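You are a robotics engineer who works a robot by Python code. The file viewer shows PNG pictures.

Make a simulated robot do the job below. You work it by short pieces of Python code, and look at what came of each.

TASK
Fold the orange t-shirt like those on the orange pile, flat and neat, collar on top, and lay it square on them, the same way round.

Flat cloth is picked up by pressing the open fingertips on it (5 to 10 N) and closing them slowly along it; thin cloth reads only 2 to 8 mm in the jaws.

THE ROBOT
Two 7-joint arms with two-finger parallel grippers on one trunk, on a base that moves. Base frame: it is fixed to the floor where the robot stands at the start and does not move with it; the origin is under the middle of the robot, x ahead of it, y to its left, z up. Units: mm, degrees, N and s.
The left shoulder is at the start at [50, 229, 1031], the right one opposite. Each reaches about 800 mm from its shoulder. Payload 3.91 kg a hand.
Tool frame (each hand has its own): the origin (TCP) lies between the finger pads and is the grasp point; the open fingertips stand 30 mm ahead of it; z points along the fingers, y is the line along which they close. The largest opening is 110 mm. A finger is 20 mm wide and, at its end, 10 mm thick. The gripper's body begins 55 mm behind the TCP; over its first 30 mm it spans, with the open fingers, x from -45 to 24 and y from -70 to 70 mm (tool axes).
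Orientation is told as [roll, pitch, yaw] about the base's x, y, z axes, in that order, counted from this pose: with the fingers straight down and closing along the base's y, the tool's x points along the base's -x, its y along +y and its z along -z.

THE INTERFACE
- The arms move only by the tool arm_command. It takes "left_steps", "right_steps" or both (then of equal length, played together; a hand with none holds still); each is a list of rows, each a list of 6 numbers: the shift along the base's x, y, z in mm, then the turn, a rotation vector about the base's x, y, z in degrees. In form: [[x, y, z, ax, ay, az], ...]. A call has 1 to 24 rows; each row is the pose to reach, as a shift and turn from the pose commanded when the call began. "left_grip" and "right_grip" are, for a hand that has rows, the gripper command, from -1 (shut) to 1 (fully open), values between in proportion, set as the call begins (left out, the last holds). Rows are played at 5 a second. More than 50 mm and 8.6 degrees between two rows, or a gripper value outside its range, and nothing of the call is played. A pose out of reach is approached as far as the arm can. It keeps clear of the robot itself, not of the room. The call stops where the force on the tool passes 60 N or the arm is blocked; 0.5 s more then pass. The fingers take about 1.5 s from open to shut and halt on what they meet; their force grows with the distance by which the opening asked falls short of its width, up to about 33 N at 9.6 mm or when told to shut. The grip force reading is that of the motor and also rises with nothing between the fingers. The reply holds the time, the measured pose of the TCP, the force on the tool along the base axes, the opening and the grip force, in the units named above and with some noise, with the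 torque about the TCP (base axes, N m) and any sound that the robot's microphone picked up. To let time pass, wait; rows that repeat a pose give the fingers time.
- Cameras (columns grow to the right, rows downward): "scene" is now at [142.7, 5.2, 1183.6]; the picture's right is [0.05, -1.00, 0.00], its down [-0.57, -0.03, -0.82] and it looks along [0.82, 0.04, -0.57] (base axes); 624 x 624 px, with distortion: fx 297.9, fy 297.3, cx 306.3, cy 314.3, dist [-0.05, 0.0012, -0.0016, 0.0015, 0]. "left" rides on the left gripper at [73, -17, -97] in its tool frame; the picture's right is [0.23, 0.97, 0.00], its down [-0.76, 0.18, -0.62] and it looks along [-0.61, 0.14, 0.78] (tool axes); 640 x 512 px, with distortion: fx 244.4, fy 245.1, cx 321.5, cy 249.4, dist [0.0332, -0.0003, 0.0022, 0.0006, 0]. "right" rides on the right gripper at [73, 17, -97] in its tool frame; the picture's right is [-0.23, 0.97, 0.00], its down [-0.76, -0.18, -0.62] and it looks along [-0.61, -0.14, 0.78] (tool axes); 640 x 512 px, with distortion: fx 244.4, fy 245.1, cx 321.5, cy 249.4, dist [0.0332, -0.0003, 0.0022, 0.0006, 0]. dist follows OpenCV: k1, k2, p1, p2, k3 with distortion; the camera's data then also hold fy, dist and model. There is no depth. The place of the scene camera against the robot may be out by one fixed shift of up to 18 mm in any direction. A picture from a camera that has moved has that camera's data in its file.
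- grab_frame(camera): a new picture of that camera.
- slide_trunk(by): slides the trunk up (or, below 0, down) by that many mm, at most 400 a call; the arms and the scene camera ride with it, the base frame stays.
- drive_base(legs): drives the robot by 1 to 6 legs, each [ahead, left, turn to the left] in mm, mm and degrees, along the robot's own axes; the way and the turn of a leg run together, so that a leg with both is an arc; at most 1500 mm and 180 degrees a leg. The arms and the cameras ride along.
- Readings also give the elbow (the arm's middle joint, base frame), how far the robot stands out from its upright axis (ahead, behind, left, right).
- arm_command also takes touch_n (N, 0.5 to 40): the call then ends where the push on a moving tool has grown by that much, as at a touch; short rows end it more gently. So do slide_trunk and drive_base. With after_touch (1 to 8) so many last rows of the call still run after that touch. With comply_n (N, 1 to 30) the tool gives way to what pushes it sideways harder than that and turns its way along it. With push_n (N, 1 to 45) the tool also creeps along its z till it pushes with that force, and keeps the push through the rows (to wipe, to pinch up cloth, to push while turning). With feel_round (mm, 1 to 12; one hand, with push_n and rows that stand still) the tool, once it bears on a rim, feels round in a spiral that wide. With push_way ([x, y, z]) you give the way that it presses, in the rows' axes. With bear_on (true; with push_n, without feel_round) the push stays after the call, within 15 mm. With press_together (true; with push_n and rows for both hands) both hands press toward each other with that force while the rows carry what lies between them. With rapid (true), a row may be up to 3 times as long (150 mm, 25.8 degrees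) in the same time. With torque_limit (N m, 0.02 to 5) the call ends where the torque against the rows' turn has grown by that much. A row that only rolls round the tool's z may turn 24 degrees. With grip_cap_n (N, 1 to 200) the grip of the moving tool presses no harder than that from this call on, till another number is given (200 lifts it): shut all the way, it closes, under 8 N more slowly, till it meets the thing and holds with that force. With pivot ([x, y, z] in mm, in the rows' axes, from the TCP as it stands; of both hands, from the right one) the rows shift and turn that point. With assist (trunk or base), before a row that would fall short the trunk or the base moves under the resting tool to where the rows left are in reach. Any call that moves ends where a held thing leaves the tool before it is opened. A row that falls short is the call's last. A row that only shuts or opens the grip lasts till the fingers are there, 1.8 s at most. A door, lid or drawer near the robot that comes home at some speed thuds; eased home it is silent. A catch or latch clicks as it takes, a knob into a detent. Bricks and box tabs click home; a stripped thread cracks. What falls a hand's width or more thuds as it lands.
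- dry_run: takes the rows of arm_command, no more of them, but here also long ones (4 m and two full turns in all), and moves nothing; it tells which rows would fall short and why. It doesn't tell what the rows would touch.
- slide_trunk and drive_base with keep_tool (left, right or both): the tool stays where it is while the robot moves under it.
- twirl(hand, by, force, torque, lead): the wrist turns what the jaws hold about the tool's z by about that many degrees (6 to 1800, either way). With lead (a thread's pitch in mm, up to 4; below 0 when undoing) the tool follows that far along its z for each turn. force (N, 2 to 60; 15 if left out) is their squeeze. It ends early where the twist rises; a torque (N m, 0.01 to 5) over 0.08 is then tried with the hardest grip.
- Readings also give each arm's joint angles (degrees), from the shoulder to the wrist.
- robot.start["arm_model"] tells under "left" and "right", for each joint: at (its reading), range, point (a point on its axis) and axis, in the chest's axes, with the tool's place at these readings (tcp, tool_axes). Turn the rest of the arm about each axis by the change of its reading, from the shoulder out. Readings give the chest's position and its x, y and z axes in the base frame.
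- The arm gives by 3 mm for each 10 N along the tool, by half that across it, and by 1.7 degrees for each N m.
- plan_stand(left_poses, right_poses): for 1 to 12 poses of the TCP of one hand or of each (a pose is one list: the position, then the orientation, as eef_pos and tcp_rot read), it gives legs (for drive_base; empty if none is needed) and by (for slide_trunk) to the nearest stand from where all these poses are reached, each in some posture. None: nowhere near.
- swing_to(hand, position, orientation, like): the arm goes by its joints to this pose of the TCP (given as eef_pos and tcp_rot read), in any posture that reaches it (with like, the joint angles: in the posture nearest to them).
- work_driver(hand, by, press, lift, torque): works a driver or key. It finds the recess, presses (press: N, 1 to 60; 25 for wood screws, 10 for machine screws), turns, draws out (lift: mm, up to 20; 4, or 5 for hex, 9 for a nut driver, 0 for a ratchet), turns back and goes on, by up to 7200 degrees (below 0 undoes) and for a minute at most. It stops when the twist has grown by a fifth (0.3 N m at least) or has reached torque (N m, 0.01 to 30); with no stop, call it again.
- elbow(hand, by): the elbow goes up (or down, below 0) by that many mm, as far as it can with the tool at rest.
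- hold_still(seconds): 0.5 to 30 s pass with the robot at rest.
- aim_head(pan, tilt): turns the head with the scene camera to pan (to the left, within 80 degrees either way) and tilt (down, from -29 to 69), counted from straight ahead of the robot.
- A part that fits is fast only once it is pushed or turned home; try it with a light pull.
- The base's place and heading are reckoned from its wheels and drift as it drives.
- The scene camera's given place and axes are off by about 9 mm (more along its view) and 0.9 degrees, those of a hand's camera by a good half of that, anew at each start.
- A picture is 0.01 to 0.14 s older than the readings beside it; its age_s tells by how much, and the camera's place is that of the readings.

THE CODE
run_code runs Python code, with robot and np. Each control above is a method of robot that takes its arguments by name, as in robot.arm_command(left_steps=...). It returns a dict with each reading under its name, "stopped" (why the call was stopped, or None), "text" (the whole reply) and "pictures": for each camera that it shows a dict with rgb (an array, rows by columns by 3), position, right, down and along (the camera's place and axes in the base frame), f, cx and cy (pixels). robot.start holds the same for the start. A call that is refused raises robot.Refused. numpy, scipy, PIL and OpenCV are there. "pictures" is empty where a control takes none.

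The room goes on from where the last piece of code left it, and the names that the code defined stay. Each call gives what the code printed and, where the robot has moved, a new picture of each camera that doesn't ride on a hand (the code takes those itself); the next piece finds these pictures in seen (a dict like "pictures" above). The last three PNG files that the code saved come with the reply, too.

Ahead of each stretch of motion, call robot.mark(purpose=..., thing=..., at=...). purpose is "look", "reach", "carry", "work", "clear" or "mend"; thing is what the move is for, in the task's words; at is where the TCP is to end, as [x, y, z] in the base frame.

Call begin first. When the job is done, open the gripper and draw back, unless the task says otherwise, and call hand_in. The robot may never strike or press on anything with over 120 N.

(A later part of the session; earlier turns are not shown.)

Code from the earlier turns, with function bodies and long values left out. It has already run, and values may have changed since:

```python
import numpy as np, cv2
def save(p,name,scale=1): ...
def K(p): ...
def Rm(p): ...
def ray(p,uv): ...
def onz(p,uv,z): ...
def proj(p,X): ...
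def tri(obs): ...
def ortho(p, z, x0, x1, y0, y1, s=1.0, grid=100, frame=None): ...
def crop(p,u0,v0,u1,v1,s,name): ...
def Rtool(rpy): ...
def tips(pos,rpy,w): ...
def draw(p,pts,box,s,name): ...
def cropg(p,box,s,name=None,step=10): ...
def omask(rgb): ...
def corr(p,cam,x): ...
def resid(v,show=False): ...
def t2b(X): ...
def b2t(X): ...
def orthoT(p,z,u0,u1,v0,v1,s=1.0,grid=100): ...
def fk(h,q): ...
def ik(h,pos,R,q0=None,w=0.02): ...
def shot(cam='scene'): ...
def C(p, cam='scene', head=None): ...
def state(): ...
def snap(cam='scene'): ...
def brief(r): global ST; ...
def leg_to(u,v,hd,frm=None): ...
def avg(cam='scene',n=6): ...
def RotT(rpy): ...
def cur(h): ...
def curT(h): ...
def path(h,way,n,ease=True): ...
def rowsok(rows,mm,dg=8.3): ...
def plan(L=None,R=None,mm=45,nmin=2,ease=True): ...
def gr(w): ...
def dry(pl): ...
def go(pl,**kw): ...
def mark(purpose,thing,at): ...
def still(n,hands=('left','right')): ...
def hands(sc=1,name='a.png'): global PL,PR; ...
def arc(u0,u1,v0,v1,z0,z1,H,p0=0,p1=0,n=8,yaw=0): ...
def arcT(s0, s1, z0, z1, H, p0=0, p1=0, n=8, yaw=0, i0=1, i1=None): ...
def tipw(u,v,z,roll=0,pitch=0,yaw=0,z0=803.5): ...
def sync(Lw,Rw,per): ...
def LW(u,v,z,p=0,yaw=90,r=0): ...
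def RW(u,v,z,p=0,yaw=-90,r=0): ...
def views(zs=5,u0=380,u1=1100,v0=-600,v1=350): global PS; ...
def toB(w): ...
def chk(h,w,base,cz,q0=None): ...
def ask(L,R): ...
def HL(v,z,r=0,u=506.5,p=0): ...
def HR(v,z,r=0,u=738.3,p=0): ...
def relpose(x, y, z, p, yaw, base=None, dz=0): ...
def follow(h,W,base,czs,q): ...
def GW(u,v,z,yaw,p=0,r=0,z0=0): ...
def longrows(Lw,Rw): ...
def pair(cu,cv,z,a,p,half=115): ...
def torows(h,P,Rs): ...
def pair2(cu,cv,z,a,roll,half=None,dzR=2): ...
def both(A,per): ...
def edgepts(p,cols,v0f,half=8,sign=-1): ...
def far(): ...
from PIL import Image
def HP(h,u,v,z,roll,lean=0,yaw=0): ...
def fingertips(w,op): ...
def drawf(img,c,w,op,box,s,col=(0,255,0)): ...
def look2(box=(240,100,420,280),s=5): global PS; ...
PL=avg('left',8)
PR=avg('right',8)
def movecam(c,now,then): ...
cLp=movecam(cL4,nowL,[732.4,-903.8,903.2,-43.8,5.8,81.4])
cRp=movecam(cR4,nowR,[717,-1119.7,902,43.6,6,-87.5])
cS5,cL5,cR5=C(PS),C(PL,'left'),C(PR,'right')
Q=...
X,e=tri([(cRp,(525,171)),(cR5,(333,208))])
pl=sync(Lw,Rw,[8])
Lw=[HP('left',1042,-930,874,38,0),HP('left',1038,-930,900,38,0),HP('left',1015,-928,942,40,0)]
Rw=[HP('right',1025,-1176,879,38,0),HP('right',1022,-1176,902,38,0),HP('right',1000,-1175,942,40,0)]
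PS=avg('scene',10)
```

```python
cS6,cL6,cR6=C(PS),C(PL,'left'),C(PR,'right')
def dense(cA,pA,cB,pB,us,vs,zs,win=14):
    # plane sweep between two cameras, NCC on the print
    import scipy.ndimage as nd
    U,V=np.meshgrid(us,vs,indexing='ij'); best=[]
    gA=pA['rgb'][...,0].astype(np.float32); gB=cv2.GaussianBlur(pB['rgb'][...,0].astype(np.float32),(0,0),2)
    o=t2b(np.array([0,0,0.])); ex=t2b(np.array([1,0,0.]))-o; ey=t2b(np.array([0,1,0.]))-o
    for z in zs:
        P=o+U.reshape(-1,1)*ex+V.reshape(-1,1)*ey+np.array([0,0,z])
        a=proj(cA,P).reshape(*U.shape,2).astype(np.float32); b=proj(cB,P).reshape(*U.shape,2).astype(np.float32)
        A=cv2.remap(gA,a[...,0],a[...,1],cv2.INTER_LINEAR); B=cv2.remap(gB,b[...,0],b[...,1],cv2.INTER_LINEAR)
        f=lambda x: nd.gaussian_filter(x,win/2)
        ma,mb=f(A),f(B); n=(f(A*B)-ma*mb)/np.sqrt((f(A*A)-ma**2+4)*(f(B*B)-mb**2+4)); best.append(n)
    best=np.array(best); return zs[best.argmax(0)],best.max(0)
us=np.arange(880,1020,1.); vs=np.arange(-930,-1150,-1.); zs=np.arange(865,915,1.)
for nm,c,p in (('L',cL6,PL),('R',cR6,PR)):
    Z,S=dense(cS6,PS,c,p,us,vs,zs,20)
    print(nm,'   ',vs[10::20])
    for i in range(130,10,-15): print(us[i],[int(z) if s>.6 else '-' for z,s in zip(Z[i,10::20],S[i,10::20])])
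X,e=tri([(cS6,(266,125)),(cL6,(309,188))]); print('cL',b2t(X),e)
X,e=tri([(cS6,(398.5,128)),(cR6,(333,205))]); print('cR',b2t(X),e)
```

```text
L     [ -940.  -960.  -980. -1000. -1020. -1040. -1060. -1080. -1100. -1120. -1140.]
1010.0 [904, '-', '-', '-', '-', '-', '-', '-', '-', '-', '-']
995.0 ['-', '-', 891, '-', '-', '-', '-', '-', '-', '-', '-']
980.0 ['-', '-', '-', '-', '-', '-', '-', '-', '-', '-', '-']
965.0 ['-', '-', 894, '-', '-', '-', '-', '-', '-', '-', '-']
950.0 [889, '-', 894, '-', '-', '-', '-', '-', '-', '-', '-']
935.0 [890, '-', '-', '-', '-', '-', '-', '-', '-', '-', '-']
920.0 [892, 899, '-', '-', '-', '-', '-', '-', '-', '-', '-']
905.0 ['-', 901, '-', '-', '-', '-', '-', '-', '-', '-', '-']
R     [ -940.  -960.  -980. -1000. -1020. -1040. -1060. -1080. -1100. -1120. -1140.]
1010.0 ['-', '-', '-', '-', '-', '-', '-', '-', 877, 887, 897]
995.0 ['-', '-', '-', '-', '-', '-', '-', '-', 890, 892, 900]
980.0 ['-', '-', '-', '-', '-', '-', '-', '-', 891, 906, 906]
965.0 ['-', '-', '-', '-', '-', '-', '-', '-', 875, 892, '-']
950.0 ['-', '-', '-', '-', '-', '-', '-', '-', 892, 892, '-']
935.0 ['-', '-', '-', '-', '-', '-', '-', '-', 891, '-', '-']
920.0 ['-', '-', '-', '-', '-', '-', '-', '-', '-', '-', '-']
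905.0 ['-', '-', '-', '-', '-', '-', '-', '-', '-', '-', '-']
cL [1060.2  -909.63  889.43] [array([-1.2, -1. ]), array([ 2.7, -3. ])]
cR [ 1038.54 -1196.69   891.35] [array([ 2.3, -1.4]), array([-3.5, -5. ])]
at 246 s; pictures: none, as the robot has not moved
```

```python
Lw=[HP('left',850,-885,985,32,0),HP('left',660,-830,990,22,0)]
Rw=[HP('right',835,-1195,985,32,0),HP('right',640,-1210,990,22,0)]
pl=sync(Lw,Rw,[6,7]); d=dry(pl)
if 'short' not in d['text']:
    mark('clear','folded orange t-shirt on the pile',Lw[-1])
    r=go(pl,left_grip=1,right_grip=1)
    hands(); PS=avg('scene',12); cropg(PS,(220,100,450,290),6,'s1.png')
    im=orthoT(C(PS),875,680,1120,-1240,-840,2.4,50)
    Image.fromarray(im).save('s3.png')
    c=C(PS)
    for k,px,z in (('tipL',(291,254),862),('tipR',(374,249),865),('shL',(252,233),875),('shR',(416,231),878),('farL',(266,125),887),('farR',(398,128),885),('farM',(330,128),875),('pile0L',(287,273),803),('pile0R',(368,275),803)):
        print(k,np.round(b2t(onz(c,px,z)[0]),0))
```

```text
rows ok [np.True_, np.True_]
rows 13 every row is in reach
t 249.4 stopped None
  left [ 648.7 -829.6 1017.8] [-22.1   0.1  86.8] F [0.5, -0.8, -0.3] w 109.9 gf 0.2 [115.4, 45.5, -99.7, 136.4, -93.7, 82.9, 0.5]
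  right [  628.8 -1209.7  1017.5] [ 22.    0.1 -93.2] F [-0.2, -0.1, -0.2] w 109.9 gf 0.2 [116.0, 70.9, -100.6, 140.1, -94.5, 84.7, -20.1]
  base [ 284.3 -952.1] -2.5 chest z 1125.5 out [430.0, 300.0, 500.0, 570.0]
tipL [ 721. -960.  862.]
tipR [  724. -1095.   865.]
shL [ 757. -897.  875.]
shR [  749. -1166.   878.]
farL [1062. -912.  887.]
farR [ 1046. -1194.   885.]
farM [ 1067. -1050.   875.]
pile0L [ 728. -950.  803.]
pile0R [  718. -1095.   803.]
at 249 s; pictures: scene, a.png, s1.png, s3.png
```

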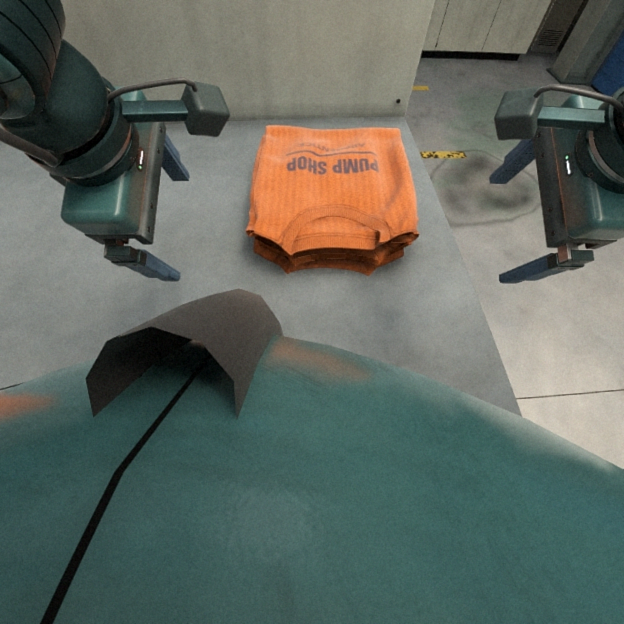

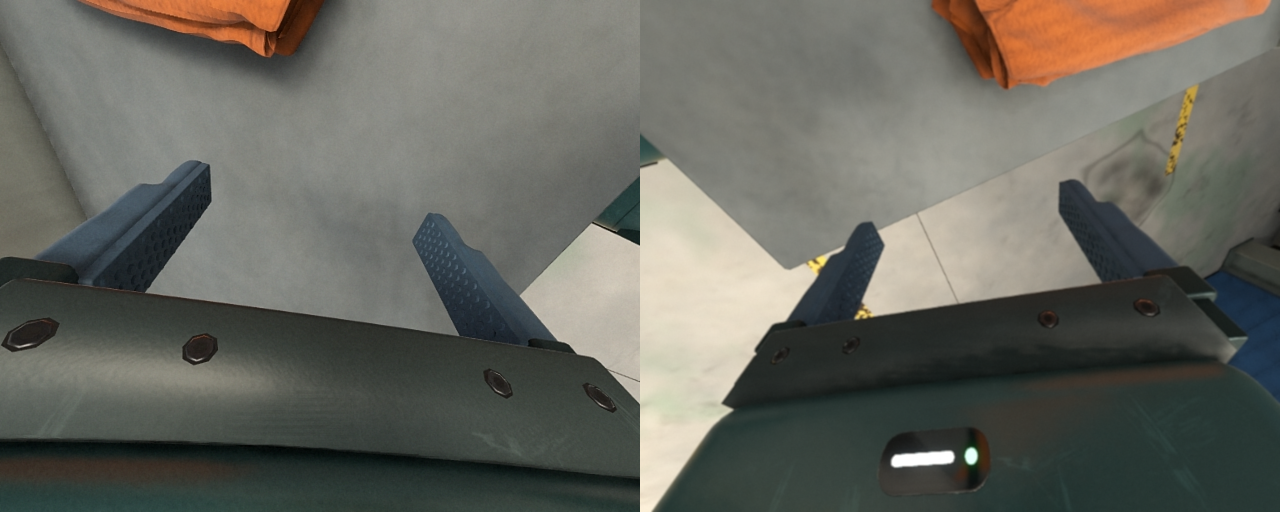

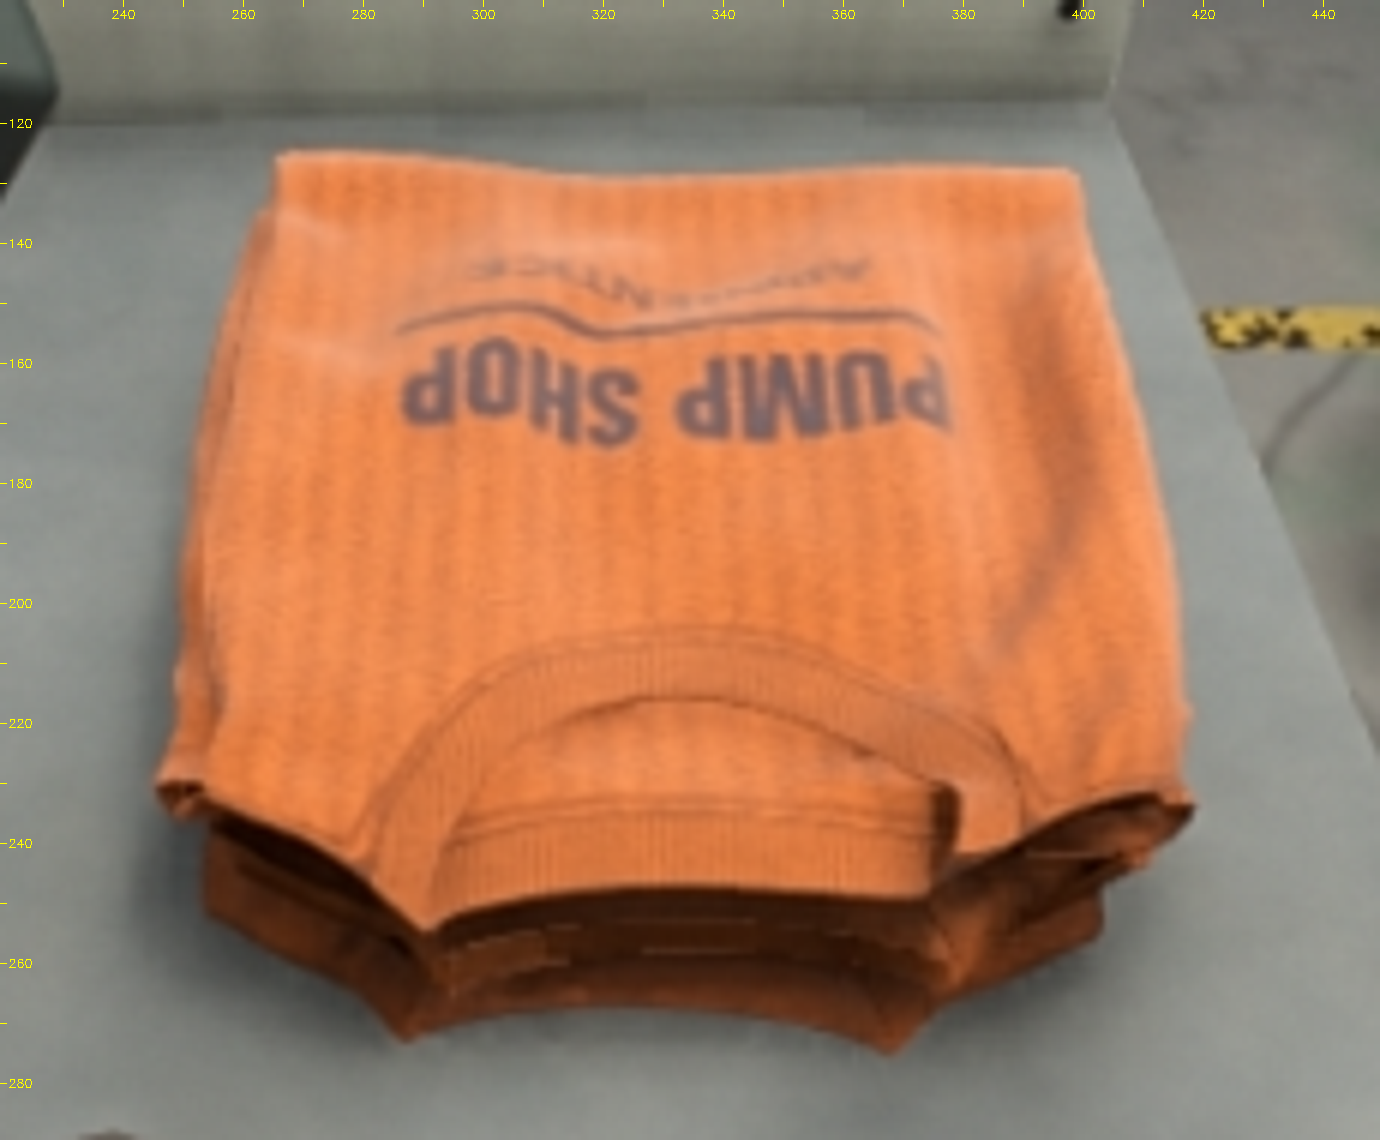

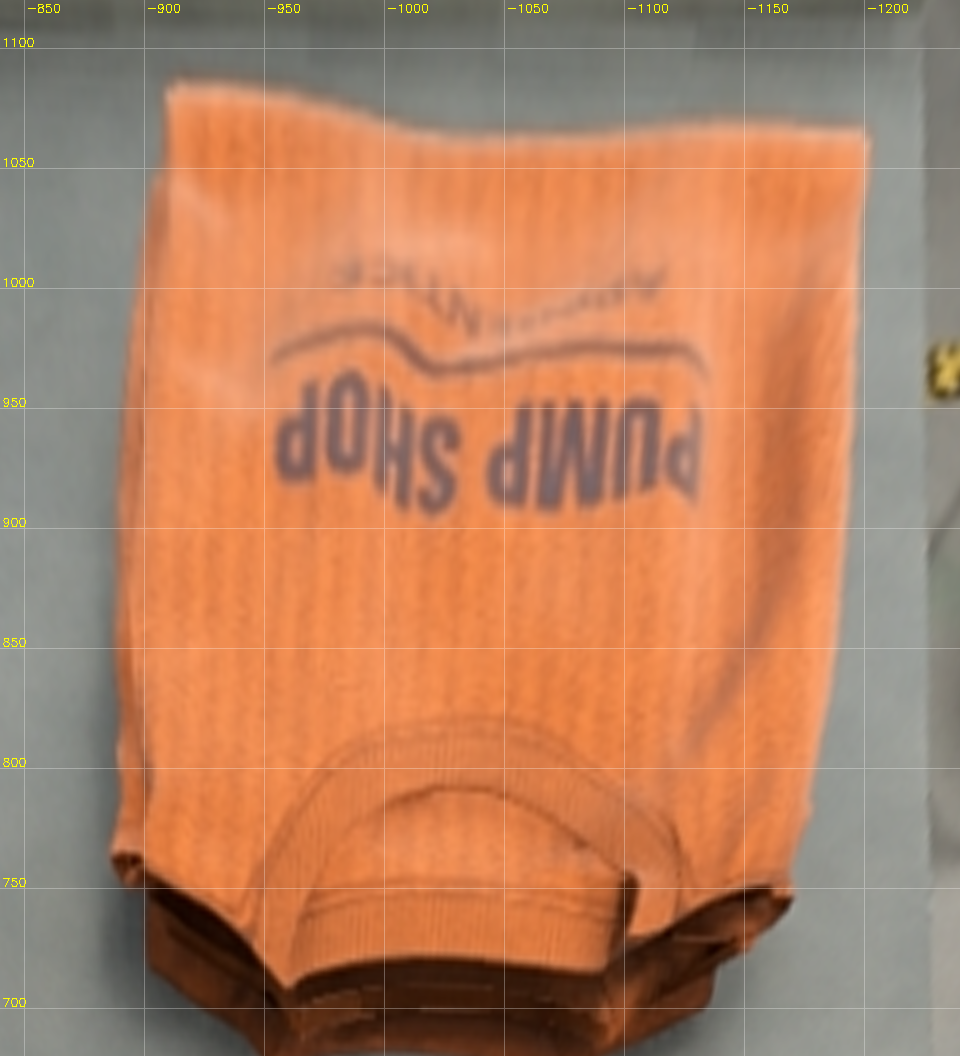

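Request:
hand_in()

```text
Handed in.
```

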